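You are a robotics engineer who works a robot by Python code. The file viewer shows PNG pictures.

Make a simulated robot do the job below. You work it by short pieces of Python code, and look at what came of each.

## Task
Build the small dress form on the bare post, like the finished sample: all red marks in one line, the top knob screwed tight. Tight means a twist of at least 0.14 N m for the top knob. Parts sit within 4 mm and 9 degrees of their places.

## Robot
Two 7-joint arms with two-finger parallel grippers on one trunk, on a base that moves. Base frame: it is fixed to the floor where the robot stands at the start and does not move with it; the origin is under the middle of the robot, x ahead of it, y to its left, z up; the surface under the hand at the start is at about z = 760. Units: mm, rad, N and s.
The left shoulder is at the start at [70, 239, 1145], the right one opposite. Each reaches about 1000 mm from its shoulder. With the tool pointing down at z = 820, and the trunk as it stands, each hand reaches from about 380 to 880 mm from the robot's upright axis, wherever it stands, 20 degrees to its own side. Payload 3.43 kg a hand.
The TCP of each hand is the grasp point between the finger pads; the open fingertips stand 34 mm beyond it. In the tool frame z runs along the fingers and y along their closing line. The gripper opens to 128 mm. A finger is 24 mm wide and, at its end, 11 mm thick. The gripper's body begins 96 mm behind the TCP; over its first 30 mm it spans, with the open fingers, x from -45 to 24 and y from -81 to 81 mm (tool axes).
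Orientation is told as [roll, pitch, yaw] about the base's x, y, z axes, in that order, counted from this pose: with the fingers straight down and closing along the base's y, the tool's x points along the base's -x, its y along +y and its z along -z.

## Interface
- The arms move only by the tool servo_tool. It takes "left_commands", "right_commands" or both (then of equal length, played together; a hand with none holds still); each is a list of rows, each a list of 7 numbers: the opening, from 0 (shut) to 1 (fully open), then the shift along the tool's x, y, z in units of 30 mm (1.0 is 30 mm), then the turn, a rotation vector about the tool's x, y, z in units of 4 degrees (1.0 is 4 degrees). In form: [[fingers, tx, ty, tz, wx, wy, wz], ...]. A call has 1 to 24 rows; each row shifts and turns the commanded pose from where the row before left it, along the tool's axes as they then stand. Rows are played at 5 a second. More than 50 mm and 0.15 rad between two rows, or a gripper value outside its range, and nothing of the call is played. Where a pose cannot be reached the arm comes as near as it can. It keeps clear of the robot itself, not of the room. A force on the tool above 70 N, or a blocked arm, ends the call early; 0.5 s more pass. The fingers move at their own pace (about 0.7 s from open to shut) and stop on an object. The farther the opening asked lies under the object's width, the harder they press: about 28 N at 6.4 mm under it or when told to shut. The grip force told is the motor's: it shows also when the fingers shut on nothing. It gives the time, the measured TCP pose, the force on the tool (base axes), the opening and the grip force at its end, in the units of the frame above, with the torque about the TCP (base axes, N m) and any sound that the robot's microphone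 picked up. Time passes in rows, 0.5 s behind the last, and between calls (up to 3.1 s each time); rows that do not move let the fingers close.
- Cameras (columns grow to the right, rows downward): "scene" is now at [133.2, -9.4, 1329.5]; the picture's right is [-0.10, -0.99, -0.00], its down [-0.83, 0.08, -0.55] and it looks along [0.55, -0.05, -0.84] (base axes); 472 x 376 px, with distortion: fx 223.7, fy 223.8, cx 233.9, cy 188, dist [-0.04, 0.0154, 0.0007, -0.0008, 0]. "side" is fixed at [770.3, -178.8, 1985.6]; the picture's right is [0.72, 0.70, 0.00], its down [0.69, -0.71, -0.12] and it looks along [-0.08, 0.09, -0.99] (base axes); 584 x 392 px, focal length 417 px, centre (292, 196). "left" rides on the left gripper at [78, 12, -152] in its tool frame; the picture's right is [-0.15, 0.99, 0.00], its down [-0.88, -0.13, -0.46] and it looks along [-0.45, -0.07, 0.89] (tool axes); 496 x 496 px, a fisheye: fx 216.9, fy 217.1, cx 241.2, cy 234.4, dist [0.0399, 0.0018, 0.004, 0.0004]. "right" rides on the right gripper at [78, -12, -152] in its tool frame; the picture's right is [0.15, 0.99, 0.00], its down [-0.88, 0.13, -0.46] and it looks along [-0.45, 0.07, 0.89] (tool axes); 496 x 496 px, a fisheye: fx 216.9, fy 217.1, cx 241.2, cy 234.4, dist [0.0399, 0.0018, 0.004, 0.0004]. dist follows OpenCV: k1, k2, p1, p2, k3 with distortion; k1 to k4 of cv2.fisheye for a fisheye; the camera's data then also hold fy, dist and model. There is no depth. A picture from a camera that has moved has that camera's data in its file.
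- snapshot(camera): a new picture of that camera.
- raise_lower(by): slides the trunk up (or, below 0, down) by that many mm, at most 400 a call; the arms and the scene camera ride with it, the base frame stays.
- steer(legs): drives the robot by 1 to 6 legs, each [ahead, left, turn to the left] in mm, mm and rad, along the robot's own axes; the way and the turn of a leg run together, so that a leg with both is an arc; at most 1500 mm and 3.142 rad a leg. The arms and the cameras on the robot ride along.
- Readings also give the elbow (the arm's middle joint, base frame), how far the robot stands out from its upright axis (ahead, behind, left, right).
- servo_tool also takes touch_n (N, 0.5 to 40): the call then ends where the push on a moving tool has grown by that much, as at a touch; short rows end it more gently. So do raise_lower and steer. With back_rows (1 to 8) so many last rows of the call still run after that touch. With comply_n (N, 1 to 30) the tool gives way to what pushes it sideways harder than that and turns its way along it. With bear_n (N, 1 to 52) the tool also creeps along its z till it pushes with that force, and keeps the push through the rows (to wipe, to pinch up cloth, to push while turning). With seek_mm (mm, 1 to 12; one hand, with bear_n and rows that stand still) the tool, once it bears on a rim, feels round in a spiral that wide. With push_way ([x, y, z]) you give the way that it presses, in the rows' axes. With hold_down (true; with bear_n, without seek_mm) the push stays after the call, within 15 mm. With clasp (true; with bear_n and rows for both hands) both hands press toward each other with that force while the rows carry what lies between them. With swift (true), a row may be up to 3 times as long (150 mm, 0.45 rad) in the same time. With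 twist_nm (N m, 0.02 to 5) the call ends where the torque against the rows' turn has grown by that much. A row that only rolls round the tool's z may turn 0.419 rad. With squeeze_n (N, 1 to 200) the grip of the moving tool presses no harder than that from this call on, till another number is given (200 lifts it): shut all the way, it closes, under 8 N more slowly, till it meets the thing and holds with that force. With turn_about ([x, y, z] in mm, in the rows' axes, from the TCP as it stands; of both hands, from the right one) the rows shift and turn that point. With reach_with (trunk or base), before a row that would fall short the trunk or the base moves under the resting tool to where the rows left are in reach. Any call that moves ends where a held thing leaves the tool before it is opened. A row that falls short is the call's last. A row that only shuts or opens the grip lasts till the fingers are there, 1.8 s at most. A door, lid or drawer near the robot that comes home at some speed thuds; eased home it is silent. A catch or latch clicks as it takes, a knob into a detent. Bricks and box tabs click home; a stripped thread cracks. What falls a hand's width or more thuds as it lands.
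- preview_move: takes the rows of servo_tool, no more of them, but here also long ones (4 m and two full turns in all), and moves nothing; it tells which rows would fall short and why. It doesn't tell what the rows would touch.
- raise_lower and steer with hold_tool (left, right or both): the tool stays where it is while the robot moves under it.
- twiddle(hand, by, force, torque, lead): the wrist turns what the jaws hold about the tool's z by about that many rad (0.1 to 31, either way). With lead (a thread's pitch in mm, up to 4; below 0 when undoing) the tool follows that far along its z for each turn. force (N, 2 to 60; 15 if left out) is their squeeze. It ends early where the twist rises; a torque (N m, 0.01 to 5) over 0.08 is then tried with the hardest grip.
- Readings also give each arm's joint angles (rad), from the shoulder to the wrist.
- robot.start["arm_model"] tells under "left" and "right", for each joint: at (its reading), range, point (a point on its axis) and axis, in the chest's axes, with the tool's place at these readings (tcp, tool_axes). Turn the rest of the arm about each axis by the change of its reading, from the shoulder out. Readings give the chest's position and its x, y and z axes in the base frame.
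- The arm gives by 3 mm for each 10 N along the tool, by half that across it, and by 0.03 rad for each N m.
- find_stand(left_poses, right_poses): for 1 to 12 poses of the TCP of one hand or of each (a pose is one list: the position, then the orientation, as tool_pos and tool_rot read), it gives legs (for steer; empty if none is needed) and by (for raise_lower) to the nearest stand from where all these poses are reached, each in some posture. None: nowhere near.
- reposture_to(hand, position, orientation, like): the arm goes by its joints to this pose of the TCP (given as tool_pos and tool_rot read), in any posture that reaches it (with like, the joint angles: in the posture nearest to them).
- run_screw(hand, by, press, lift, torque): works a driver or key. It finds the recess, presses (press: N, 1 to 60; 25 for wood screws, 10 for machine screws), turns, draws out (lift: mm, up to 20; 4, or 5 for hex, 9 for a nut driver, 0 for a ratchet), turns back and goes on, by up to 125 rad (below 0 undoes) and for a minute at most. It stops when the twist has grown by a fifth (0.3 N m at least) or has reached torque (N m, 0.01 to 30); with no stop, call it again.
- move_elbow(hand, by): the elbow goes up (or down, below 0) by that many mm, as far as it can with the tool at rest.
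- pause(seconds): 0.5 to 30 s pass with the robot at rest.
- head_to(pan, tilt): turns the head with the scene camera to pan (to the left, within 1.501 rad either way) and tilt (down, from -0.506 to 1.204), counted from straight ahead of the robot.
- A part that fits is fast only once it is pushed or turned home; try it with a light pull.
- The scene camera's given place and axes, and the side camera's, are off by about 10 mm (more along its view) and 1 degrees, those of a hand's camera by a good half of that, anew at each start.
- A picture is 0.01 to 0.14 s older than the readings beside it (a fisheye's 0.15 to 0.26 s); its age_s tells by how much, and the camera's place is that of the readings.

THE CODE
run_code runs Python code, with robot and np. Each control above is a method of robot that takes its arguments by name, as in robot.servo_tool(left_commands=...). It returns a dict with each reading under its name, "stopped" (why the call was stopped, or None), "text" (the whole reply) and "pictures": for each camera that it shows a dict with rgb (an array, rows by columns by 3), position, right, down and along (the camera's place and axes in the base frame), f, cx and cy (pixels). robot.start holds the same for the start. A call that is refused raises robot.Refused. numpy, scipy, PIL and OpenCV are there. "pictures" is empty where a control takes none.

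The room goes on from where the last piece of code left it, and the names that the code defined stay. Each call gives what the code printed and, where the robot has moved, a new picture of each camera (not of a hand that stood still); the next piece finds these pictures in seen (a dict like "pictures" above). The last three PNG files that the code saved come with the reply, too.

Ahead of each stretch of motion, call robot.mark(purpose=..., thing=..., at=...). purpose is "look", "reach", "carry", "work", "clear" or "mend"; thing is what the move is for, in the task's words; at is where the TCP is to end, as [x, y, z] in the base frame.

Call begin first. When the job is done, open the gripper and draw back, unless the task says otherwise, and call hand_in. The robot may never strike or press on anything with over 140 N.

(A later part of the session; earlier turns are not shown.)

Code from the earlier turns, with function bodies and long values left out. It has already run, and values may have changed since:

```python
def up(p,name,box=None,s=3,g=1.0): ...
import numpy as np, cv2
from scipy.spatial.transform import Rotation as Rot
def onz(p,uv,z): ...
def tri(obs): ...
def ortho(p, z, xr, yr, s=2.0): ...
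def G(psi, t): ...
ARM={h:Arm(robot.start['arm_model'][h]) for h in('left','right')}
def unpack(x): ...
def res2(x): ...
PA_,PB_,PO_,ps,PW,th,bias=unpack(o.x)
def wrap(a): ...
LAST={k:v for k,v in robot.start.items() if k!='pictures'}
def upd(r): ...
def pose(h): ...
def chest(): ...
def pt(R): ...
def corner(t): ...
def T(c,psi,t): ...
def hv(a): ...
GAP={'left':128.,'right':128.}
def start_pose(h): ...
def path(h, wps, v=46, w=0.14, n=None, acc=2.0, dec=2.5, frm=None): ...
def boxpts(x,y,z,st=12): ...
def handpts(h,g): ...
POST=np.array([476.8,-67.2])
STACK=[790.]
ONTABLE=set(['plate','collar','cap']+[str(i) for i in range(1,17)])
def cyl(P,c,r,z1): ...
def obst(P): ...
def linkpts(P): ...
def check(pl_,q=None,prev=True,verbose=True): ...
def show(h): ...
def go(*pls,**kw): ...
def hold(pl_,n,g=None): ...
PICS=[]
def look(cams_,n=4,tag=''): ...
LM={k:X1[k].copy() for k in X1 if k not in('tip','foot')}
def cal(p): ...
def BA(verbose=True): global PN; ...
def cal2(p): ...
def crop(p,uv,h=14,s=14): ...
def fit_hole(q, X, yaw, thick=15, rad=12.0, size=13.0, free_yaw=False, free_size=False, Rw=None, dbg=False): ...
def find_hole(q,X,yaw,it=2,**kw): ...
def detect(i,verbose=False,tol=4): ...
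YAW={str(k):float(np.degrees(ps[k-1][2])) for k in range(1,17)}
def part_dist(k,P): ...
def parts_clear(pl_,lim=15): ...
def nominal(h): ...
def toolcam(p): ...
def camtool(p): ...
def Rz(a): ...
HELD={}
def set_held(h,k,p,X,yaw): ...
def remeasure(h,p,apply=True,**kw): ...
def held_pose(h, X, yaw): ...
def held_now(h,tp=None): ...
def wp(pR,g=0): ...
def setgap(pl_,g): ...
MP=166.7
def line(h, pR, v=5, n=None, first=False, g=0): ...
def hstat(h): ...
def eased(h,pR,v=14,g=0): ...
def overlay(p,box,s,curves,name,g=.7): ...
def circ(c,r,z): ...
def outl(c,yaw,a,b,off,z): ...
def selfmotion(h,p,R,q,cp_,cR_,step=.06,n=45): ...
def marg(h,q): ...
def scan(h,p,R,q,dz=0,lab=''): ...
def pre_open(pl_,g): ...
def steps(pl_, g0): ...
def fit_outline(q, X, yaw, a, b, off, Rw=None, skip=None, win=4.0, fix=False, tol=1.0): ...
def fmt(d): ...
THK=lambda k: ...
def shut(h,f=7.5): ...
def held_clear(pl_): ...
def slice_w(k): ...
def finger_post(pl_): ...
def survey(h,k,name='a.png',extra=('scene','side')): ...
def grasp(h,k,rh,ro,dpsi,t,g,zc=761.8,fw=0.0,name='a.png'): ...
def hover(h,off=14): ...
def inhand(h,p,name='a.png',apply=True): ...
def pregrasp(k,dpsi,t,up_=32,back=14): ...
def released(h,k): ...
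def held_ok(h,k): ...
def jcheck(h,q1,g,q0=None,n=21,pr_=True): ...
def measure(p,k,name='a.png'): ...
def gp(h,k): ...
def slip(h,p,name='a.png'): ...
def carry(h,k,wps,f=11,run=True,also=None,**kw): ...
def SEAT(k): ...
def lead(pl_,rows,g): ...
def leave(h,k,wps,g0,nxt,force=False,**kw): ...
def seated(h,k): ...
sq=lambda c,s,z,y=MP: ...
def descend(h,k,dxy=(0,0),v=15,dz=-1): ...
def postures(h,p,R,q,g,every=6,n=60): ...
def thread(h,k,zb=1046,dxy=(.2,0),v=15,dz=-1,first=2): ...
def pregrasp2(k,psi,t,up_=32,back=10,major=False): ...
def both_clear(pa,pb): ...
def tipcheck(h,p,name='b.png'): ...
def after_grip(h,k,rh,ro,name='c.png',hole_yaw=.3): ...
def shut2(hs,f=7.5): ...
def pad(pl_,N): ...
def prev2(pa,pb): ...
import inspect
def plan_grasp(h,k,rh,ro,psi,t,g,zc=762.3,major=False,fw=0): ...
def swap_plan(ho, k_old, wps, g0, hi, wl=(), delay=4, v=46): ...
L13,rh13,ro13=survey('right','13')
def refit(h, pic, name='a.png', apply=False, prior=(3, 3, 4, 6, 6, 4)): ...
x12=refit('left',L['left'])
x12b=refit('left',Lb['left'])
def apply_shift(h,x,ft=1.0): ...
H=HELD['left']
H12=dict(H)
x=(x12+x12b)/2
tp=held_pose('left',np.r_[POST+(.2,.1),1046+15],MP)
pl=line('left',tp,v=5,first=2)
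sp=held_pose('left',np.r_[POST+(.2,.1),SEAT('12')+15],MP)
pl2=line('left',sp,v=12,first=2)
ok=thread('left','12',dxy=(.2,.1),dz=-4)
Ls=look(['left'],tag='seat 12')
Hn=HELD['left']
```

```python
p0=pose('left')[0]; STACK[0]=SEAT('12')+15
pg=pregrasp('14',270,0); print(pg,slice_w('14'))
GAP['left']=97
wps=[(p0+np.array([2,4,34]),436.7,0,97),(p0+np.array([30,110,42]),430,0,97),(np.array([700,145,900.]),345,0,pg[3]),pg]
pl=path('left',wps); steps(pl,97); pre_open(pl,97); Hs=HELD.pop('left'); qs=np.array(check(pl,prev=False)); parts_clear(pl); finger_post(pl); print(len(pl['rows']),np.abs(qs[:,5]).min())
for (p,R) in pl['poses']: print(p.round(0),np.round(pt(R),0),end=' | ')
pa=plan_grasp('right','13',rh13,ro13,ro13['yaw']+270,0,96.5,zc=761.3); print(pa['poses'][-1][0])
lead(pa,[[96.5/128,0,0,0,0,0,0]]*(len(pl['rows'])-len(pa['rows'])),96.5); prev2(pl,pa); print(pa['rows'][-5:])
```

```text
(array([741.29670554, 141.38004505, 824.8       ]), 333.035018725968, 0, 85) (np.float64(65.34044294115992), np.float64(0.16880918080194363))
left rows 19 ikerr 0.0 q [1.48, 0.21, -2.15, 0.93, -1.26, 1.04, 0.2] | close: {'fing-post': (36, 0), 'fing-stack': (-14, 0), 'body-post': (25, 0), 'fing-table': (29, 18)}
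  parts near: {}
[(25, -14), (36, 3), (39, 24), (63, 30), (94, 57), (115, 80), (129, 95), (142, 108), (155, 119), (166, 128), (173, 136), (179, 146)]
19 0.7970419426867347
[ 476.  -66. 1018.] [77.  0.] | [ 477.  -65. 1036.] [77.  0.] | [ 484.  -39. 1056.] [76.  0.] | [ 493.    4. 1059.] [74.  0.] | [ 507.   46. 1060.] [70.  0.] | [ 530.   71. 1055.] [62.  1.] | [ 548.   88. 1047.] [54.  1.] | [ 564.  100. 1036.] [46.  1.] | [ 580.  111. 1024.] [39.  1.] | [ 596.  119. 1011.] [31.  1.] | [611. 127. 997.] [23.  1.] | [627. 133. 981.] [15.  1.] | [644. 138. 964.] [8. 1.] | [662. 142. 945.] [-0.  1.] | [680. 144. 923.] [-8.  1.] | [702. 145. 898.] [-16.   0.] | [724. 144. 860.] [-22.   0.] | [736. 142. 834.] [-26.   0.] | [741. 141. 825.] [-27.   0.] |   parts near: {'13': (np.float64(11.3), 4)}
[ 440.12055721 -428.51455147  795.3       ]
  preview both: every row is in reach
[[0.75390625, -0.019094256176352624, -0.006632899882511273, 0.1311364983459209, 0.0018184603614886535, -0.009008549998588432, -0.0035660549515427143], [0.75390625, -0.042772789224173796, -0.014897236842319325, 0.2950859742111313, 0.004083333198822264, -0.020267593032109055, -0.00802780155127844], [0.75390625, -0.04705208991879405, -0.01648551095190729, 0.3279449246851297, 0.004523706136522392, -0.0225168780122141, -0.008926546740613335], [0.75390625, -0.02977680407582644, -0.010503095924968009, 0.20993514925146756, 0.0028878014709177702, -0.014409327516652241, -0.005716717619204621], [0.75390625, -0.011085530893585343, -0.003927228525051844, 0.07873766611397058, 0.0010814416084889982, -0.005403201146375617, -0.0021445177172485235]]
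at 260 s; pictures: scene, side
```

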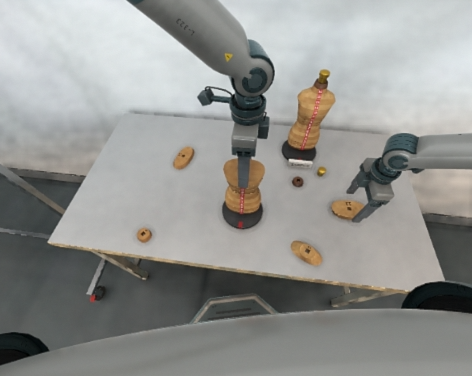

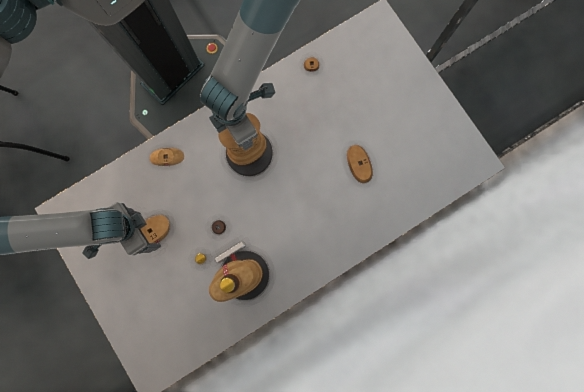

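```python
released('left','12')
robot.mark(purpose='reach',thing='slices 13 and 14',at=[float(v) for v in pa['poses'][-1][0]])
r=go(pl,pa)
L14,rh14,ro14=survey('left','14',name='b.png')
L13b,rh13b,ro13b=survey('right','13',extra=())
print(camtool(L13b['right'])[0].round(1))
```

```text
left t 265.6 stop None tcp [740.5 143.5 819.8] psi,t,roll 332.98 0.29 -0.11 corner [741.  143.3 785.8] 
   F [-0.4, 0.0, -0.6] M [0.0, 0.0, 0.0] gap 84.7 grip 0.0 q [1.46, 0.24, -2.08, 0.96, -1.34, 1.07, 0.23] elbow [489.7, 314.4, 1216.0] chest [4.9, -2.1, 1279.6]
   text: ["left joints allow a turn about the tool's z of: [3.142, -2.793]", "right joints allow a turn about the tool's z of: [3.491, -2.618]"]
   off aim [-0.8  2.1 -5. ] [ 0.23  0.2  -0.06]
right t 265.6 stop None tcp [ 439.4 -429.1  794.9] psi,t,roll 258.27 0.23 0.29 corner [ 439.1 -429.5  760.9] 
   F [0.7, 0.6, -0.9] M [0.02, 0.01, 0.0] gap 96.5 grip 0.1 q [1.44, 1.18, -2.15, 1.98, 1.19, -0.96, -0.43] elbow [255.0, -626.2, 1235.6] chest [4.9, -2.1, 1279.6]
   text: ["left joints allow a turn about the tool's z of: [3.142, -2.793]", "right joints allow a turn about the tool's z of: [3.491, -2.618]"]
   off aim [-0.7 -0.6 -0.4] [0.28 0.23 0.  ]
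hole {'X': [740.35, 142.54, 773.38], 'yaw': 60.83, 'size': 12.6, 'sig': 0.68, 'rel': 0.05, 'n': 440} LM [741.2 141.2 773.4]
rim {'C': [740.82, 138.65, 773.38], 'yaw': 60.49, 'a': 54.02, 'b': 28.02, 'med': 0.21, 'n': 90} off -3.1 -2.3 model 63.0 51.2 26.9 -2.4
hole {'X': [438.18, -429.51, 773.31], 'yaw': -11.54, 'size': 12.6, 'sig': 0.79, 'rel': 0.04, 'n': 506} LM [ 437.8 -430.3  773.3]
rim {'C': [438.01, -429.74, 773.31], 'yaw': -12.02, 'a': 59.36, 'b': 32.49, 'med': 0.21, 'n': 90} off -0.1 -0.3 model -11.7 59.6 32.7 0.2
[ 439.3 -428.6  794.4]
at 266 s; pictures: scene, right, left, side, b.png, a.png
```

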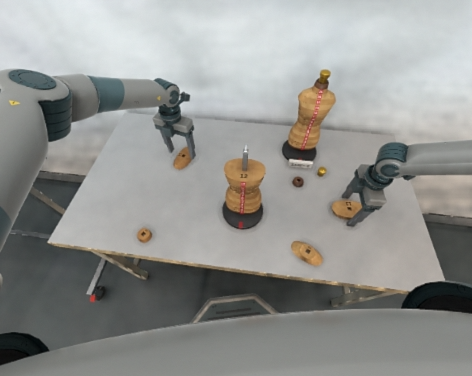

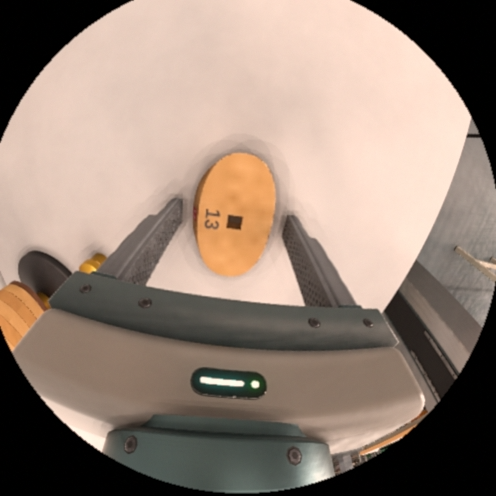

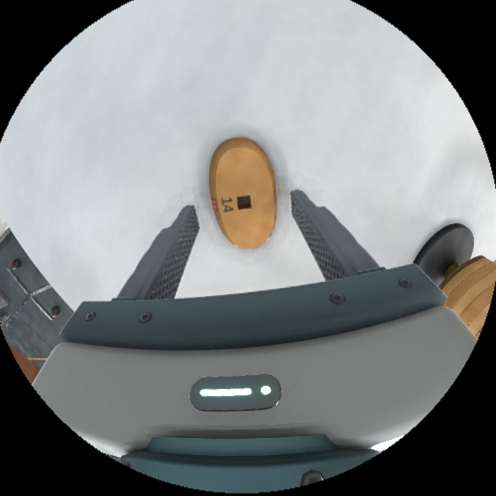

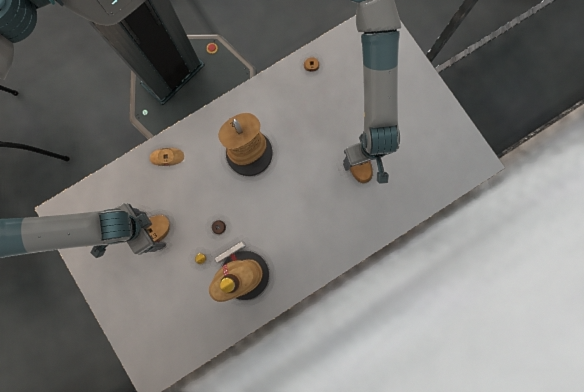

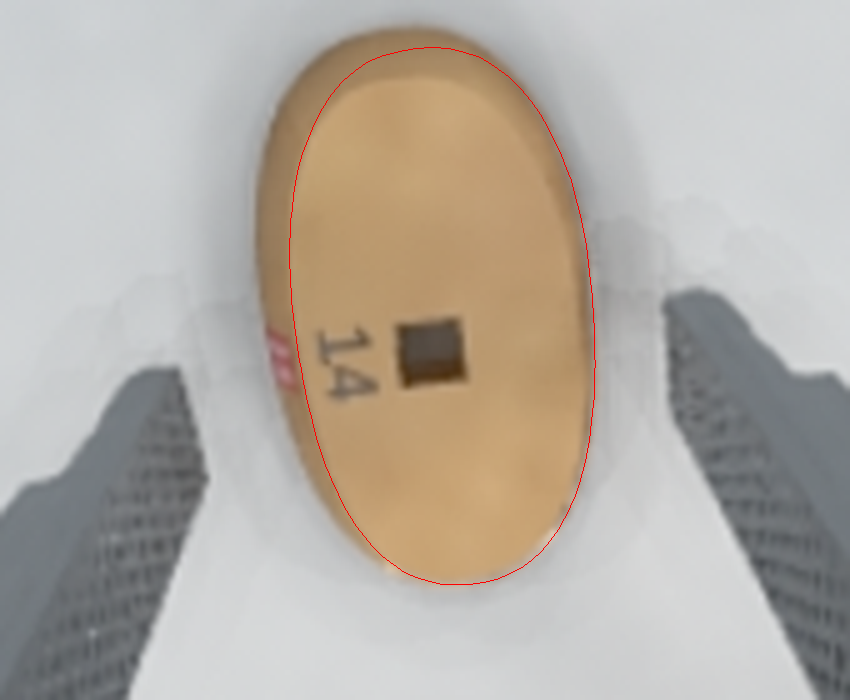

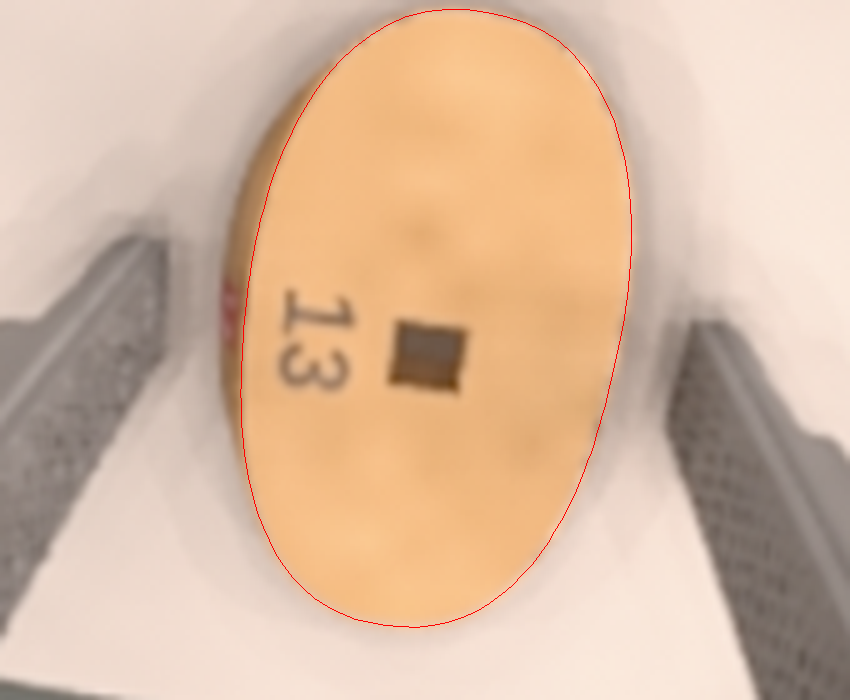

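```python
robot.mark(purpose='reach',thing='slice 13',at=[float(v) for v in pose('right')[0]])
shut('right')
after_grip('right','13',rh13b,ro13b,'b.png'); print(held_ok('right','13'),HELD['right']['X'].round(2))
p0=pose('right')[0]
wr=[(p0+np.array([1,3,50]),260,0),(np.array([445,-345,1050.]),320,0),(np.array([465,-200,1140.]),385,0)]
carry('right','13',wr,run=False,w=.146,acc=1.5,dec=2)
```

```text
right t 267.9 stop None tcp [ 439.4 -428.8  795.1] psi,t,roll 258.27 0.23 0.23 corner [ 439.2 -429.2  761.1] 
   F [0.3, 0.6, 1.2] M [-0.01, -0.04, -0.03] gap 73.9 grip 6.8 q [1.43, 1.18, -2.15, 1.98, 1.19, -0.96, -0.43] elbow [252.2, -626.9, 1237.3] chest [4.8, -2.1, 1279.6]
   text: ["right joints allow a turn about the tool's z of: [3.491, -2.618]"]
hole {'X': [436.79, -428.92, 773.31], 'yaw': -12.58, 'size': 12.6, 'sig': 0.8, 'rel': 0.04, 'n': 501}
rim {'C': [436.8, -429.0, 773.31], 'yaw': -11.93, 'a': 59.52, 'b': 32.39, 'med': 0.15, 'n': 90}
True [ 1.23  2.25 21.42]
right rows 25 ikerr 0.0 q [1.88, 0.46, -1.68, 2.07, 1.83, -1.47, -2.9] | close: {'fing-table': (21, 0), 'fing-post': (34, 24)}
  held near: {'table': (19, 0), 'post': (11, 23)}
  parts near: {}
Traceback (most recent call last):
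  File "code105", line 6, in <module>
    carry('right','13',wr,run=False,w=.146,acc=1.5,dec=2)
    ~~~~~^^^^^^^^^^^^^^^^^^^^^^^^^^^^^^^^^^^^^^^^^^^^^^^^
  File "code58", line 17, in carry
    pv=robot.preview_move(**{h+'_commands':pc['rows']})['text']; print('  preview:',pv,'| min |q6|',np.abs(np.array(qs)[:,5]).min().round(2),'margin',round(min(marg(h,q) for q in qs),2))
       ~~~~~~~~~~~~~~~~~~^^^^^^^^^^^^^^^^^^^^^^^^^^^^^^
Refused: the rows must be a list of 1 to 24 entries
at 268 s; pictures: scene, right, side, b.png
```

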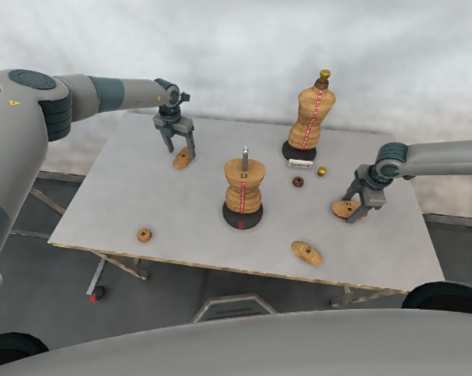

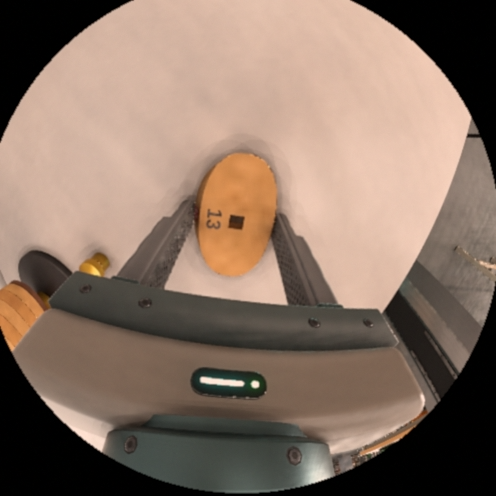

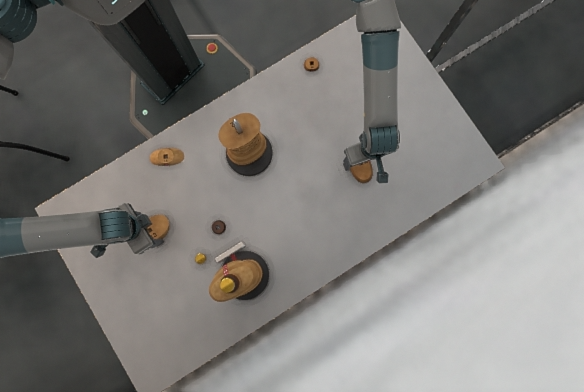

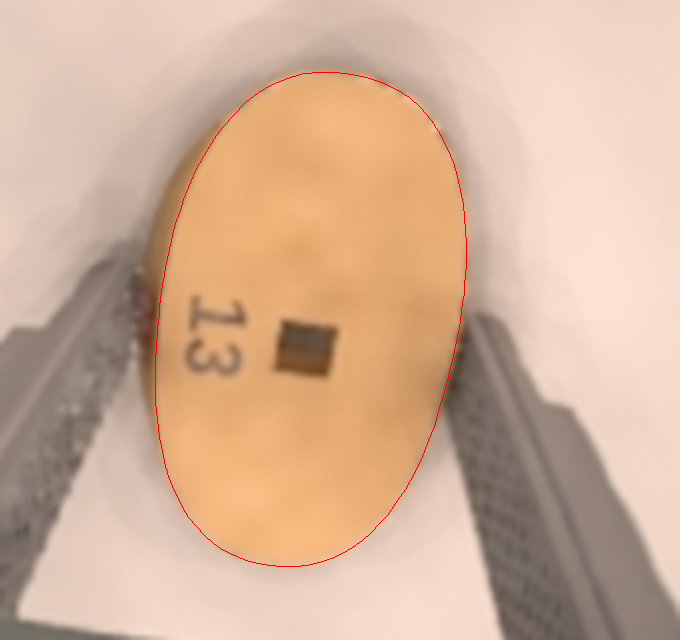

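```python
g=LAST['right_finger_gap']; GAP['right']=g
robot.mark(purpose='carry',thing='slice 13',at=[float(v) for v in held_pose('right',np.r_[POST,SEAT('13')+15],MP)[0]])
pc=setgap(path('right',[(p0+np.array([0,1,9]),260,0,g),(p0+np.array([1,4,20]),272,0,g)],v=10),0); print(len(pc['rows']))
r=go(pc,squeeze_n=10)
L=look(['right'],tag='lift 13'); x=refit('right',L['right']); slip('right',L['right'],name='b.png')
```

```text
5
right t 269.5 stop stopped in row 5 (right hand): the held thing left the tool; the commanded pose is now the measured one tcp [ 439.4 -424.7  814.8] psi,t,roll 270.53 -0.11 0.46 corner [ 439.1 -424.5  780.8] 
   F [0.2, -0.5, 0.5] M [-0.03, -0.01, 0.01] gap 57.8 grip 0.0 q [1.48, 1.2, -2.15, 2.02, 1.21, -1.0, -0.64] elbow [248.8, -629.3, 1246.1] chest [4.9, -2.1, 1279.6]
   text: ["right joints allow a turn about the tool's z of: [3.665, -2.443]", 'stopped in row 5 (right hand): the held thing left the tool; the commanded pose is now the measured one']
   off aim [-1.   0.1 -0.3] [-0.12  0.46 -1.47]
  shift (mark, side, up) [ 3.74 -4.08 -0.26] turn [ -9.73 -12.81   5.16] sd [0.14 0.23 0.54 0.94 1.42 0.24] n 25 rms 1.1
  slip of the digit [4.28 0.31] match 0.38
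at 270 s; pictures: scene, right, side, a.png, b.png
```

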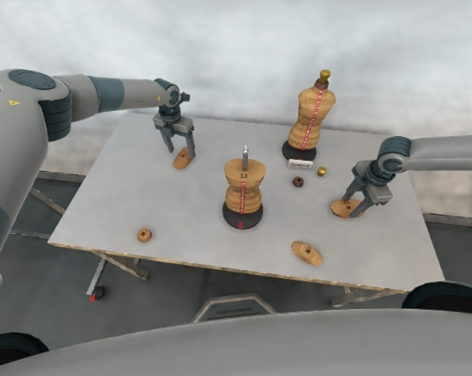

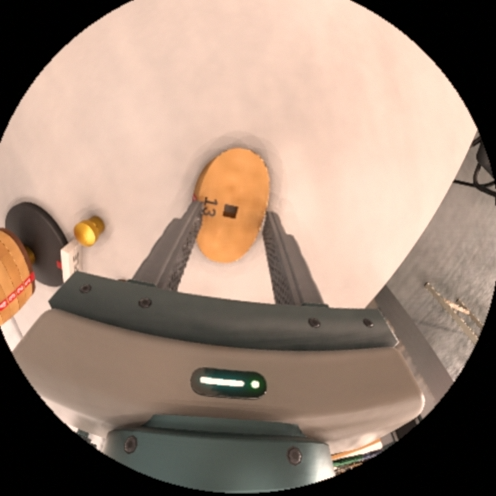

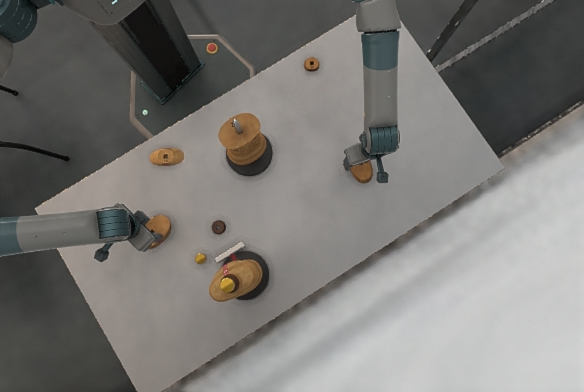

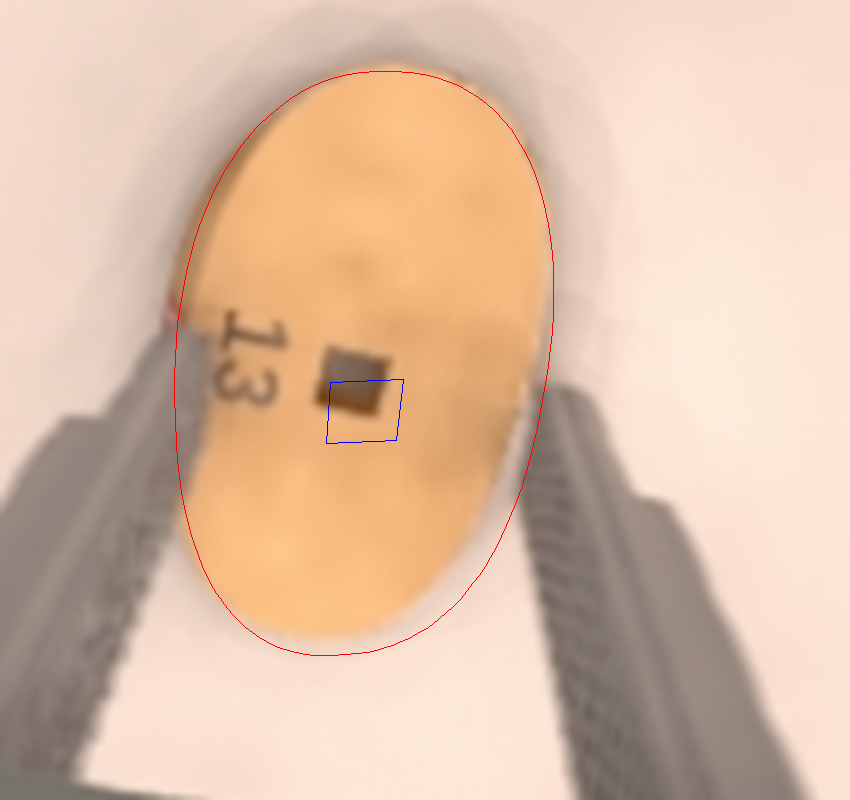

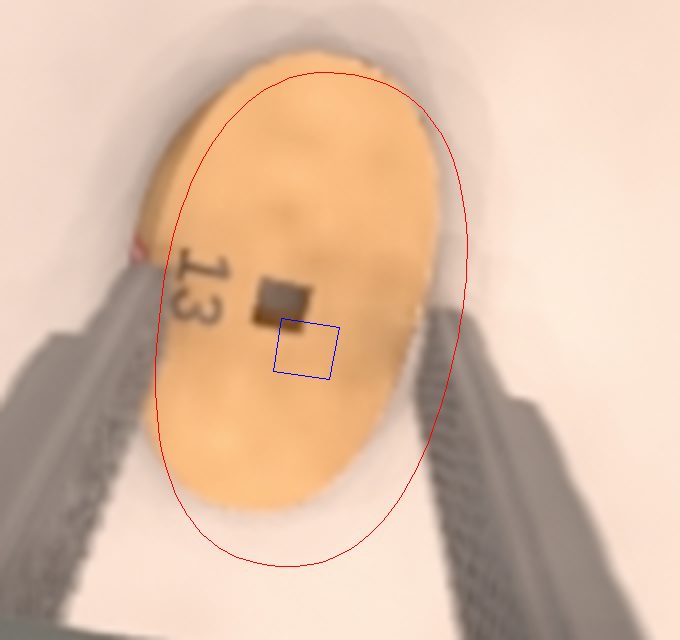

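```python
H13=HELD.pop('right'); ONTABLE.add('13')
L=look(['right','scene','side'],n=6,tag='after slip 13'); q=cal(L['right'])
X0=onz(q,np.array([[230.6,211.5]]),773.3); X0=np.array(X0).reshape(-1)[:3]; print(X0)
rh13=find_hole(q,X0,-7,thick=15,rad=11.5,size=12.6,free_yaw=True,it=3); print(fmt(rh13))
ro13=fit_outline(q,rh13['X'],rh13['yaw'],59.5,32.5,0); print(fmt(ro13))
overlay(q,(160,125,330,285),5,[(ro13['rim'],(255,0,0))],'a.png')
print(camtool(L['right'])[0].round(1),pose('right')[0])
up(L['side'],'b.png',s=2.4); up(L['scene'],'c.png',s=3)
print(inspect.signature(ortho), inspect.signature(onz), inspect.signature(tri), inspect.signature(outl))
```

```text
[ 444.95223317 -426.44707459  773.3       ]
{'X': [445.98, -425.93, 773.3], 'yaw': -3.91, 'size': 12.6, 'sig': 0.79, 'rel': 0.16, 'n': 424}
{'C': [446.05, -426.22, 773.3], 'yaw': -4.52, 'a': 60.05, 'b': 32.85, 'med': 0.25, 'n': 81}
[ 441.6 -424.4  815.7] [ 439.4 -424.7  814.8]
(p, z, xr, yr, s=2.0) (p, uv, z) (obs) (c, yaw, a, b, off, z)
at 273 s; pictures: a.png, b.png, c.png
```

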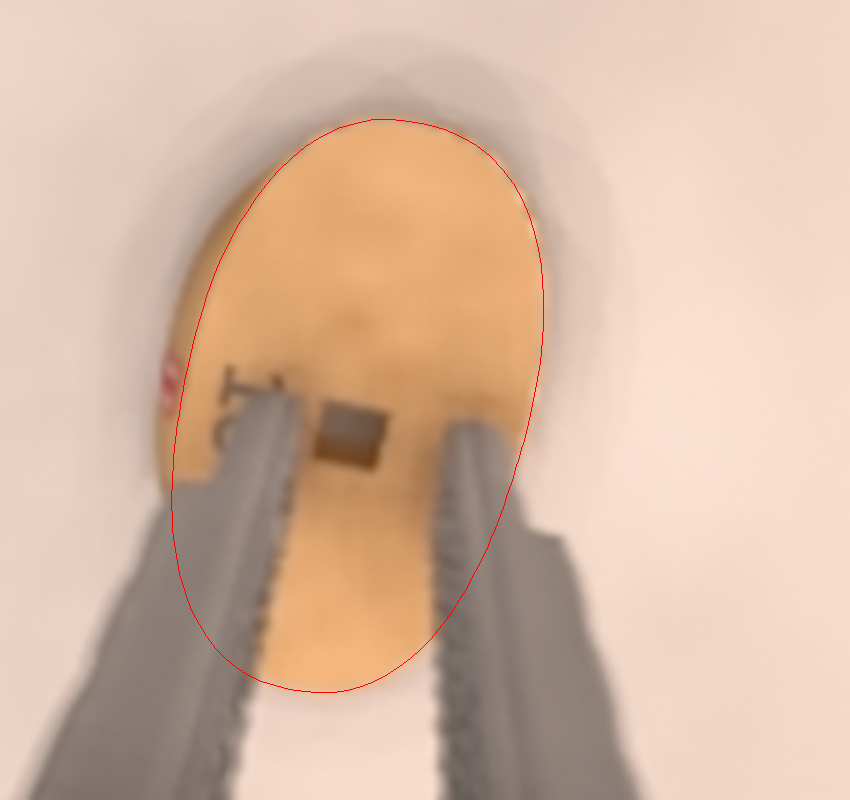

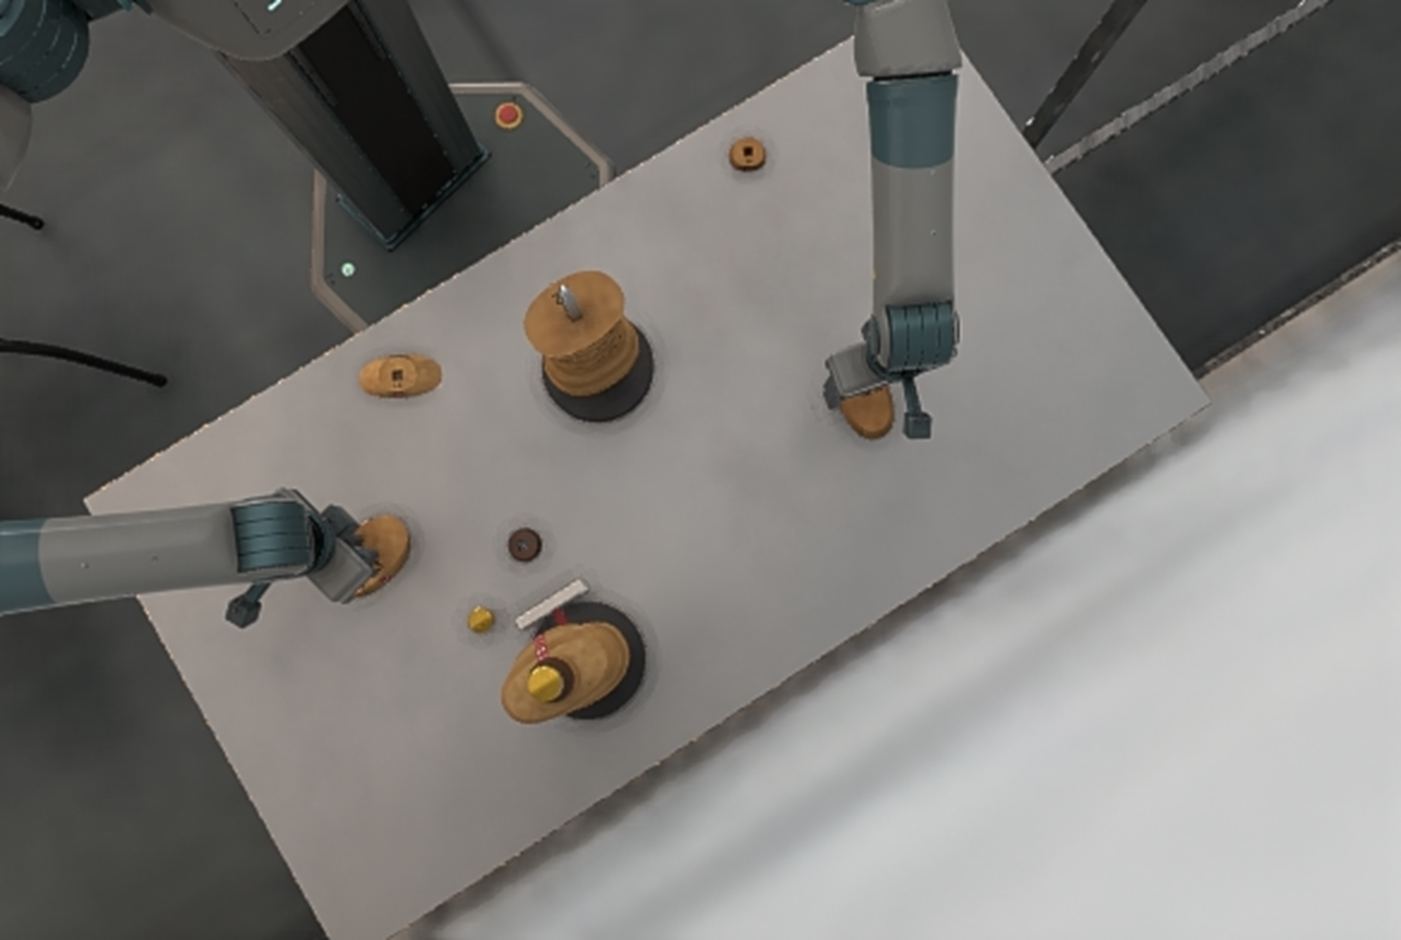

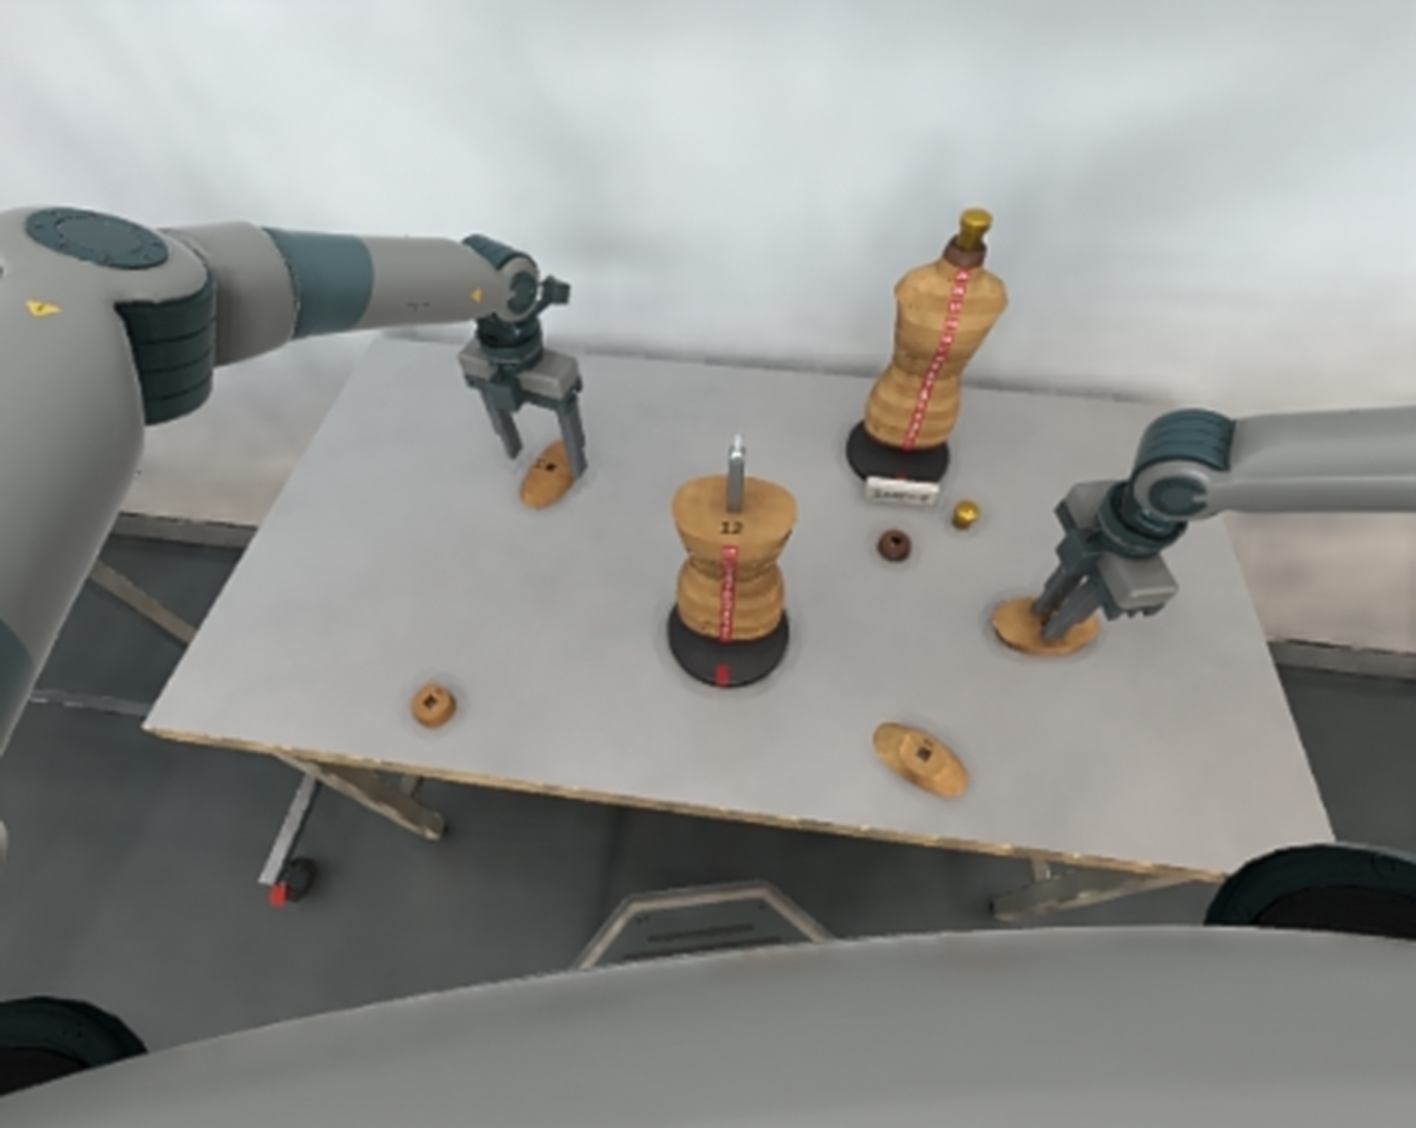

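```python
qs_,qc_=cal(L['side']),cal(L['scene'])
E1=np.array([onz(qs_,np.array([[u/2.4-.5,v/2.4-.5]]),759) for u,v in[(85,499),(360,333),(610,181),(850,36),(1211,405),(390,938)]]).reshape(-1,3); print(E1.round(0))
E2=np.array([onz(qc_,np.array([[u/3-.5,v/3-.5]]),759) for u,v in[(143,727),(600,791),(900,831),(1220,874)]]).reshape(-1,3); print(E2.round(0))
n_=hv(-13.3); print((E1@n_).round(1),(E2@n_).round(1))
print('15',LM['15']@n_,'16',LM['16']@n_,'post',np.r_[POST,0]@n_)
def GR(psi,t=0,ro=0): return G(psi,t)@Rot.from_rotvec([np.radians(ro),0,0]).as_matrix()
print(GR(0,0,10).round(2))
cp_,cR_=chest(); A=ARM['right']; q=np.array(LAST['right_joint angles'])
for p,a,ro in [((446,-426,797),220,0),((446,-426,797),175.7,0),((455,-300,1100),260,0),((480,-65,1135),346.7,0),((480,-65,1035),346.7,0),((420,-170,1050),370,0),((312,-247,796),408.3,0),((262,-290,796),436.7,0),((262,-290,796),436.7,-16),((262,-290,796),436.7,16),((240,-380,796),436.7,-16),((240,-380,796),436.7,16)]:
    q,e=A.ik(np.array(p,float),GR(a,0,ro),q,cp_,cR_,it=60); print(p,a,ro,round(e,3),q.round(2),round(marg('right',q),2),'z',GR(a,0,ro)[:,2].round(2))
```

```text
[[ 142. -622.  759.]
 [ 233. -242.  759.]
 [ 319.  118.  759.]
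 [ 405.  478.  759.]
 [1063.  432.  759.]
 [ 784. -718.  759.]]
[[ 432.  585.  759.]
 [ 314.   87.  759.]
 [ 243. -207.  759.]
 [ 168. -505.  759.]]
[281.3 282.7 282.9 284.1 934.9 928.2] [286.3 285.6 284.  280.1]
15 360.6241868409936 16 350.8630519091789 post 482.0507888841079
[[ 1.    0.    0.  ]
 [ 0.   -0.98  0.17]
 [ 0.   -0.17 -0.98]]
(446, -426, 797) 220 0 0.0 [ 1.38  1.18 -2.07  1.96  1.2  -0.99  0.22] 0.5 z [ 0.  0. -1.]
(446, -426, 797) 175.7 0 0.0 [ 1.32  1.19 -1.99  1.96  1.19 -1.02  0.98] 0.55 z [ 0.  0. -1.]
(455, -300, 1100) 260 0 0.0 [ 1.89  1.06 -1.78  2.26  1.73 -1.52 -0.22] 0.25 z [ 0.  0. -1.]
(480, -65, 1135) 346.7 0 0.0 [ 1.83  0.46 -1.62  2.07  1.81 -1.52 -1.32] 0.45 z [ 0.  0. -1.]
(480, -65, 1035) 346.7 0 0.0 [ 1.69  0.45 -1.74  2.1   1.6  -1.42 -1.28] 0.42 z [ 0.  0. -1.]
(420, -170, 1050) 370 0 0.0 [ 1.73  0.74 -1.74  2.38  1.61 -1.44 -1.69] 0.14 z [ 0.  0. -1.]
(312, -247, 796) 408.3 0 0.0 [ 1.24  0.89 -2.15  2.41  0.76 -1.23 -2.25] 0.1 z [ 0.  0. -1.]
(262, -290, 796) 436.7 0 0.002 [ 1.29  0.99 -2.36  2.49  0.59 -1.17 -2.7 ] 0.02 z [ 0.  0. -1.]
(262, -290, 796) 436.7 -16 0.112 [ 1.24  0.86 -2.55  2.49  0.16 -1.34 -2.38] 0.02 z [ 0.27 -0.06 -0.96]
(262, -290, 796) 436.7 16 0.0 [ 1.53  0.89 -2.55  2.34  1.06 -0.86 -2.94] 0.02 z [-0.27  0.06 -0.96]
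(240, -380, 796) 436.7 -16 0.049 [ 1.25  1.3  -2.55  2.49  0.04 -1.12 -2.71] 0.02 z [ 0.27 -0.06 -0.96]
(240, -380, 796) 436.7 16 0.143 [ 1.48  1.13 -2.55  2.38  0.9  -0.99 -2.98] 0.02 z [-0.27  0.06 -0.96]
at 273 s; pictures: none, as the robot has not moved
```

```python
LM['13']=rh13['X'].copy(); YAW['13']=-4.3
r=upd(robot.preview_move(right_commands=[[1,0,0,0,0,0,0]])) if False else None
p0=pose('right')[0]; GAP['right']=128
tg=np.array([445.2,-426.2,819.])
pr=setgap(path('right',[(p0+np.array([1,0,5]),258,0,128),(tg,175.7,0,128)],w=.146,acc=1.5,dec=2),128); print(len(pr['rows'])); check(pr); 
robot.mark(purpose='mend',thing='slice 13',at=[445.2,-426.2,797.])
r=go(pr)
L13,rh13,ro13=survey('right','13',extra=()); print(camtool(L13['right'])[0].round(1))
c_,R_=camtool(L13['right']); print('centre in tool',((ro13['C']-c_)@R_).round(1),'hole',((rh13['X']-c_)@R_).round(1))
```

```text
13
right rows 13 ikerr 0.0001 q [1.37, 1.21, -2.0, 2.0, 1.22, -1.05, 0.97] | close: {'fing-table': (20, 0)}
  preview: every row is in reach
right t 276.0 stop None tcp [ 446.1 -426.5  818.4] psi,t,roll 175.47 0.0 0.11 corner [ 446.1 -426.4  784.4] 
   F [-0.9, 0.0, -0.3] M [0.01, 0.05, -0.02] gap 127.8 grip 0.0 q [1.37, 1.22, -1.99, 2.01, 1.21, -1.06, 0.98] elbow [240.2, -631.5, 1230.2] chest [5.5, -2.1, 1278.2]
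   text: ["right joints allow a turn about the tool's z of: [2.094, -4.014]"]
   off aim [ 0.9 -0.3 -0.6] [ 0.11 -0.01 -0.23]
hole {'X': [444.82, -429.01, 773.3], 'yaw': -4.69, 'size': 12.6, 'sig': 0.78, 'rel': 0.05, 'n': 414} LM [ 446.  -425.9  773.3]
rim {'C': [444.42, -429.24, 773.3], 'yaw': -4.87, 'a': 59.45, 'b': 32.58, 'med': 0.26, 'n': 88} off -0.4 -0.3 model -4.3 59.6 32.7 0.2
[ 445.2 -426.6  818.4]
centre in tool [ 0.6 -2.8 45.1] hole [ 0.3 -2.5 45.1]
at 276 s; pictures: scene, right, side, a.png
```

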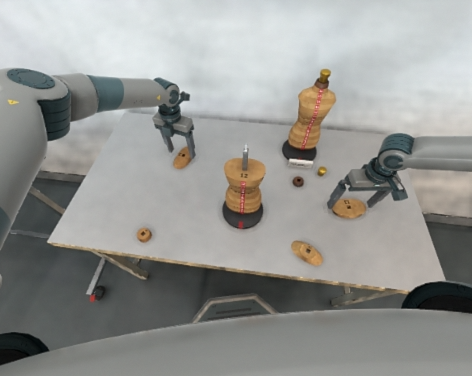

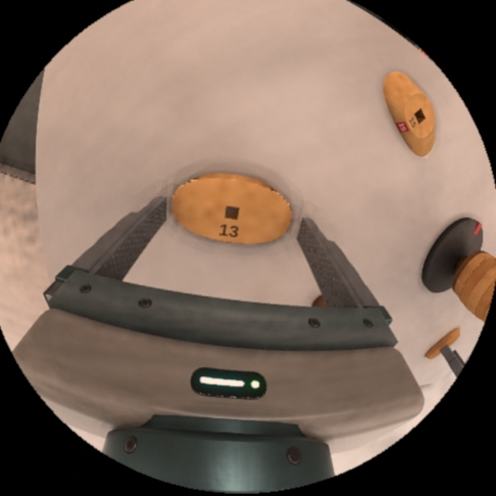

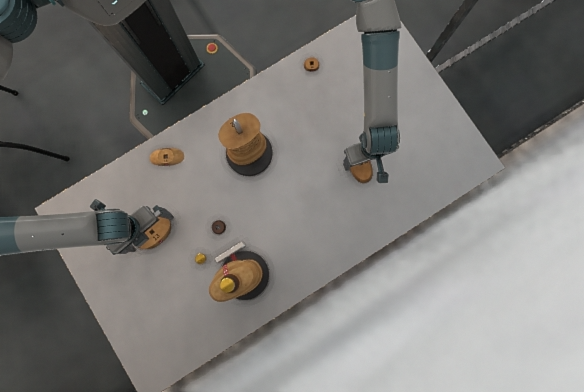

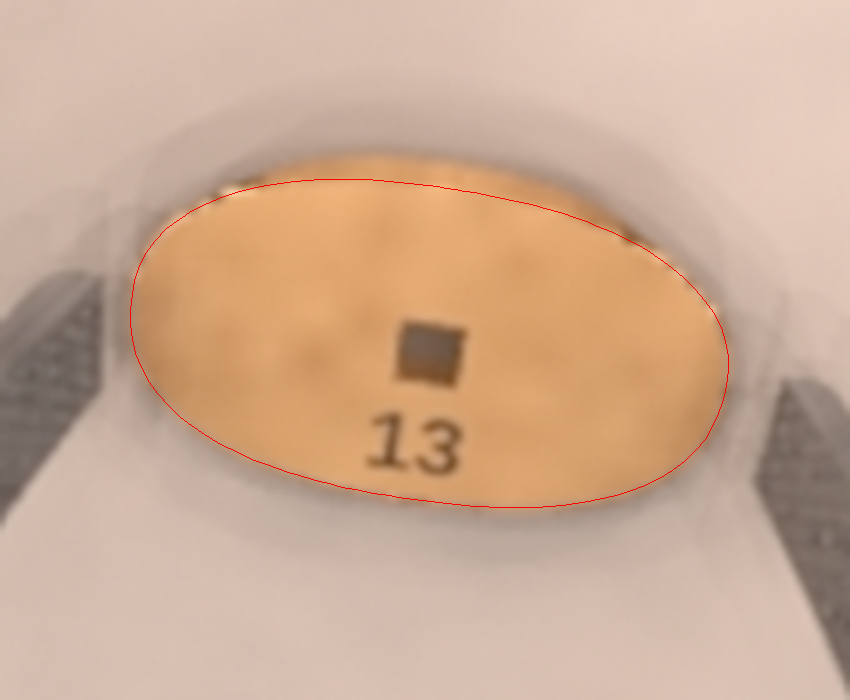

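```python
p0,R0=pose('right'); tg=p0+R0@np.array([.4,-2.4,0]); tg[2]=796.5
pl=line('right',(tg,G(175.2,0)),v=5,first=1,g=128)
r=go(pl,touch_n=5)
if not r['stopped']:
    shut('right'); after_grip('right','13',rh13,ro13,'b.png'); print(HELD['right']['X'].round(2),np.round(pt(hover('right')[1]),1))
    p0=pose('right')[0]
    wr=[(p0+np.array([1,3,50]),182,0),(np.array([450,-345,1040.]),240,0),(np.array([467,-200,1138.]),302,0)]
    carry('right','13',wr,run=False,w=.148,acc=1.3,dec=1.8)
```

```text
right t 277.6 stop None tcp [ 445.  -428.4  796.3] psi,t,roll 174.96 0.31 -0.15 corner [ 444.4 -428.4  762.3] 
   F [-0.7, 0.1, -0.5] M [0.02, 0.02, 0.02] gap 127.8 grip 0.0 q [1.33, 1.2, -2.0, 1.98, 1.18, -1.02, 0.92] elbow [244.3, -629.1, 1223.1] chest [5.6, -2.1, 1278.2]
   text: ["right joints allow a turn about the tool's z of: [2.094, -4.014]"]
   off aim [-0.5  0.5 -0.2] [-0.17 -0.29 -0.24]
right t 278.7 stop None tcp [ 445.  -428.1  795.9] psi,t,roll 174.96 0.18 -0.04 corner [ 444.7 -428.1  761.9] 
   F [-0.7, -0.8, 1.8] M [-0.04, 0.01, -0.02] gap 118.6 grip 5.5 q [1.33, 1.2, -2.0, 1.98, 1.18, -1.02, 0.92] elbow [244.5, -630.1, 1221.6] chest [5.5, -2.1, 1278.2]
   text: ["right joints allow a turn about the tool's z of: [2.094, -4.014]"]
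hole {'X': [444.72, -428.63, 773.3], 'yaw': -4.26, 'size': 12.6, 'sig': 0.77, 'rel': 0.04, 'n': 488}
rim {'C': [444.44, -428.72, 773.3], 'yaw': -4.05, 'a': 59.21, 'b': 32.61, 'med': 0.19, 'n': 90}
[-0.05 -0.32 22.91] [-14.2   0.2]
right rows 22 ikerr 0.0 q [1.81, 0.47, -1.59, 2.07, 1.81, -1.55, -1.3] | close: {'fing-table': (26, 0), 'fing-post': (20, 18)}
  held near: {'table': (22, 0), 'post': (10, 20)}
  parts near: {}
  preview: every row is in reach | min |q6| 1.07 margin 0.24
right rows 0 ikerr 0.0 q [1.66, 0.46, -1.7, 2.1, 1.6, -1.45, -1.26] | close: {'fing-post': (52, 11), 'fing-stack': (4, 11), 'body-post': (41, 11)}
  down: min |q6| 1.45
at 279 s; pictures: scene, right, side, b.png
```

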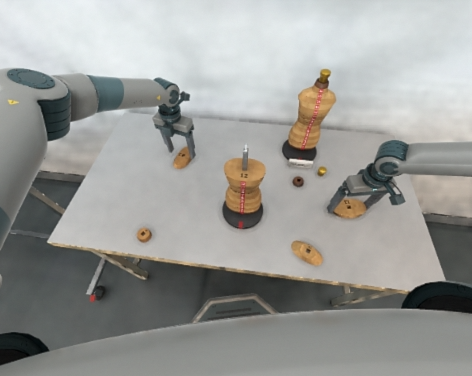

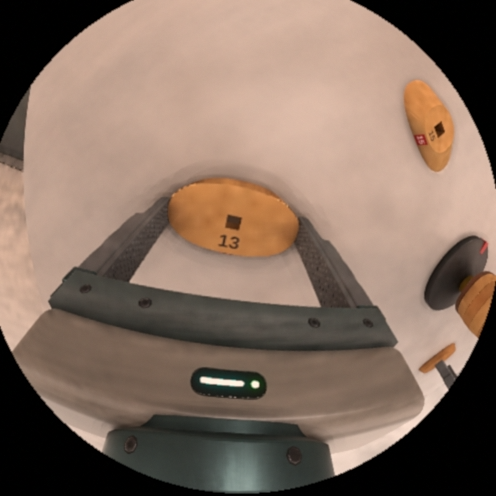

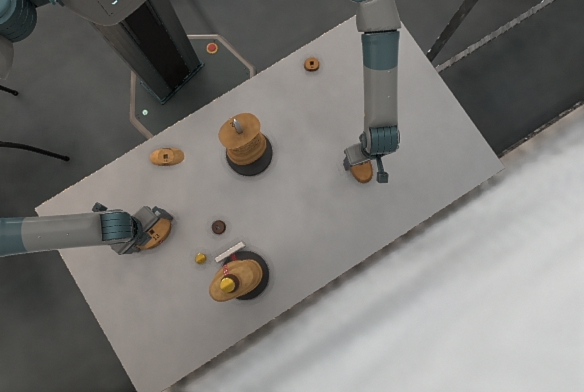

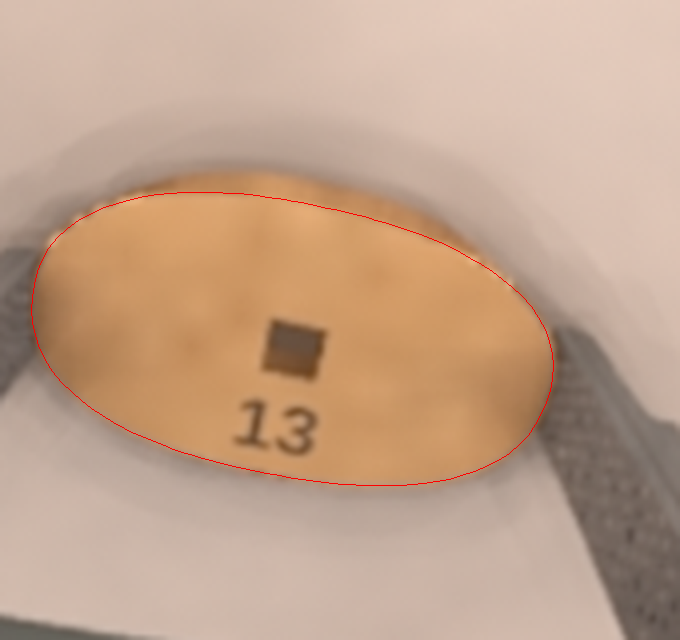

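```python
L,d=carry('right','13',wr,w=.146,acc=1.6,dec=2.0)
x=refit('right',L['right'],name='b.png')
```

```text
right rows 23 ikerr 0.0 q [1.81, 0.47, -1.59, 2.07, 1.81, -1.55, -1.3] | close: {'fing-table': (21, 0), 'fing-post': (19, 19)}
  held near: {'table': (17, 0), 'post': (10, 21)}
  parts near: {}
  preview: every row is in reach | min |q6| 1.06 margin 0.24
right rows 0 ikerr 0.0 q [1.66, 0.46, -1.7, 2.1, 1.6, -1.45, -1.26] | close: {'fing-post': (52, 11), 'fing-stack': (4, 11), 'body-post': (41, 11)}
  down: min |q6| 1.45
right t 284.6 stop None tcp [ 450.6  -62.9 1134.3] psi,t,roll 345.99 -0.08 0.34 corner [ 450.4  -63.1 1100.3] 
   F [-0.1, 0.1, -0.2] M [-0.02, 0.01, -0.01] gap 118.5 grip 10.2 q [1.84, 0.46, -1.59, 2.16, 1.82, -1.52, -1.28] elbow [453.7, -399.8, 1379.5] chest [6.0, 0.0, 1279.0]
   text: ["right joints allow a turn about the tool's z of: [4.887, -1.745]"]
   off aim [-29.3   2.7  -2.1] [-0.39 -0.15  0.15]
   hole-post [-29.3   2.6] bottom z 1096.4 yaw 166.9 lean [-0.15  0.38]
  slip of the digit [-0.01  0.01] match 1.0
  shift (mark, side, up) [ 0.52 -0.31 -0.45] turn [1.39 0.07 1.03] sd [0.09 0.22 0.22 0.67 0.41 0.47] n 77 rms 0.84
at 285 s; pictures: scene, right, side, a.png, b.png
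```

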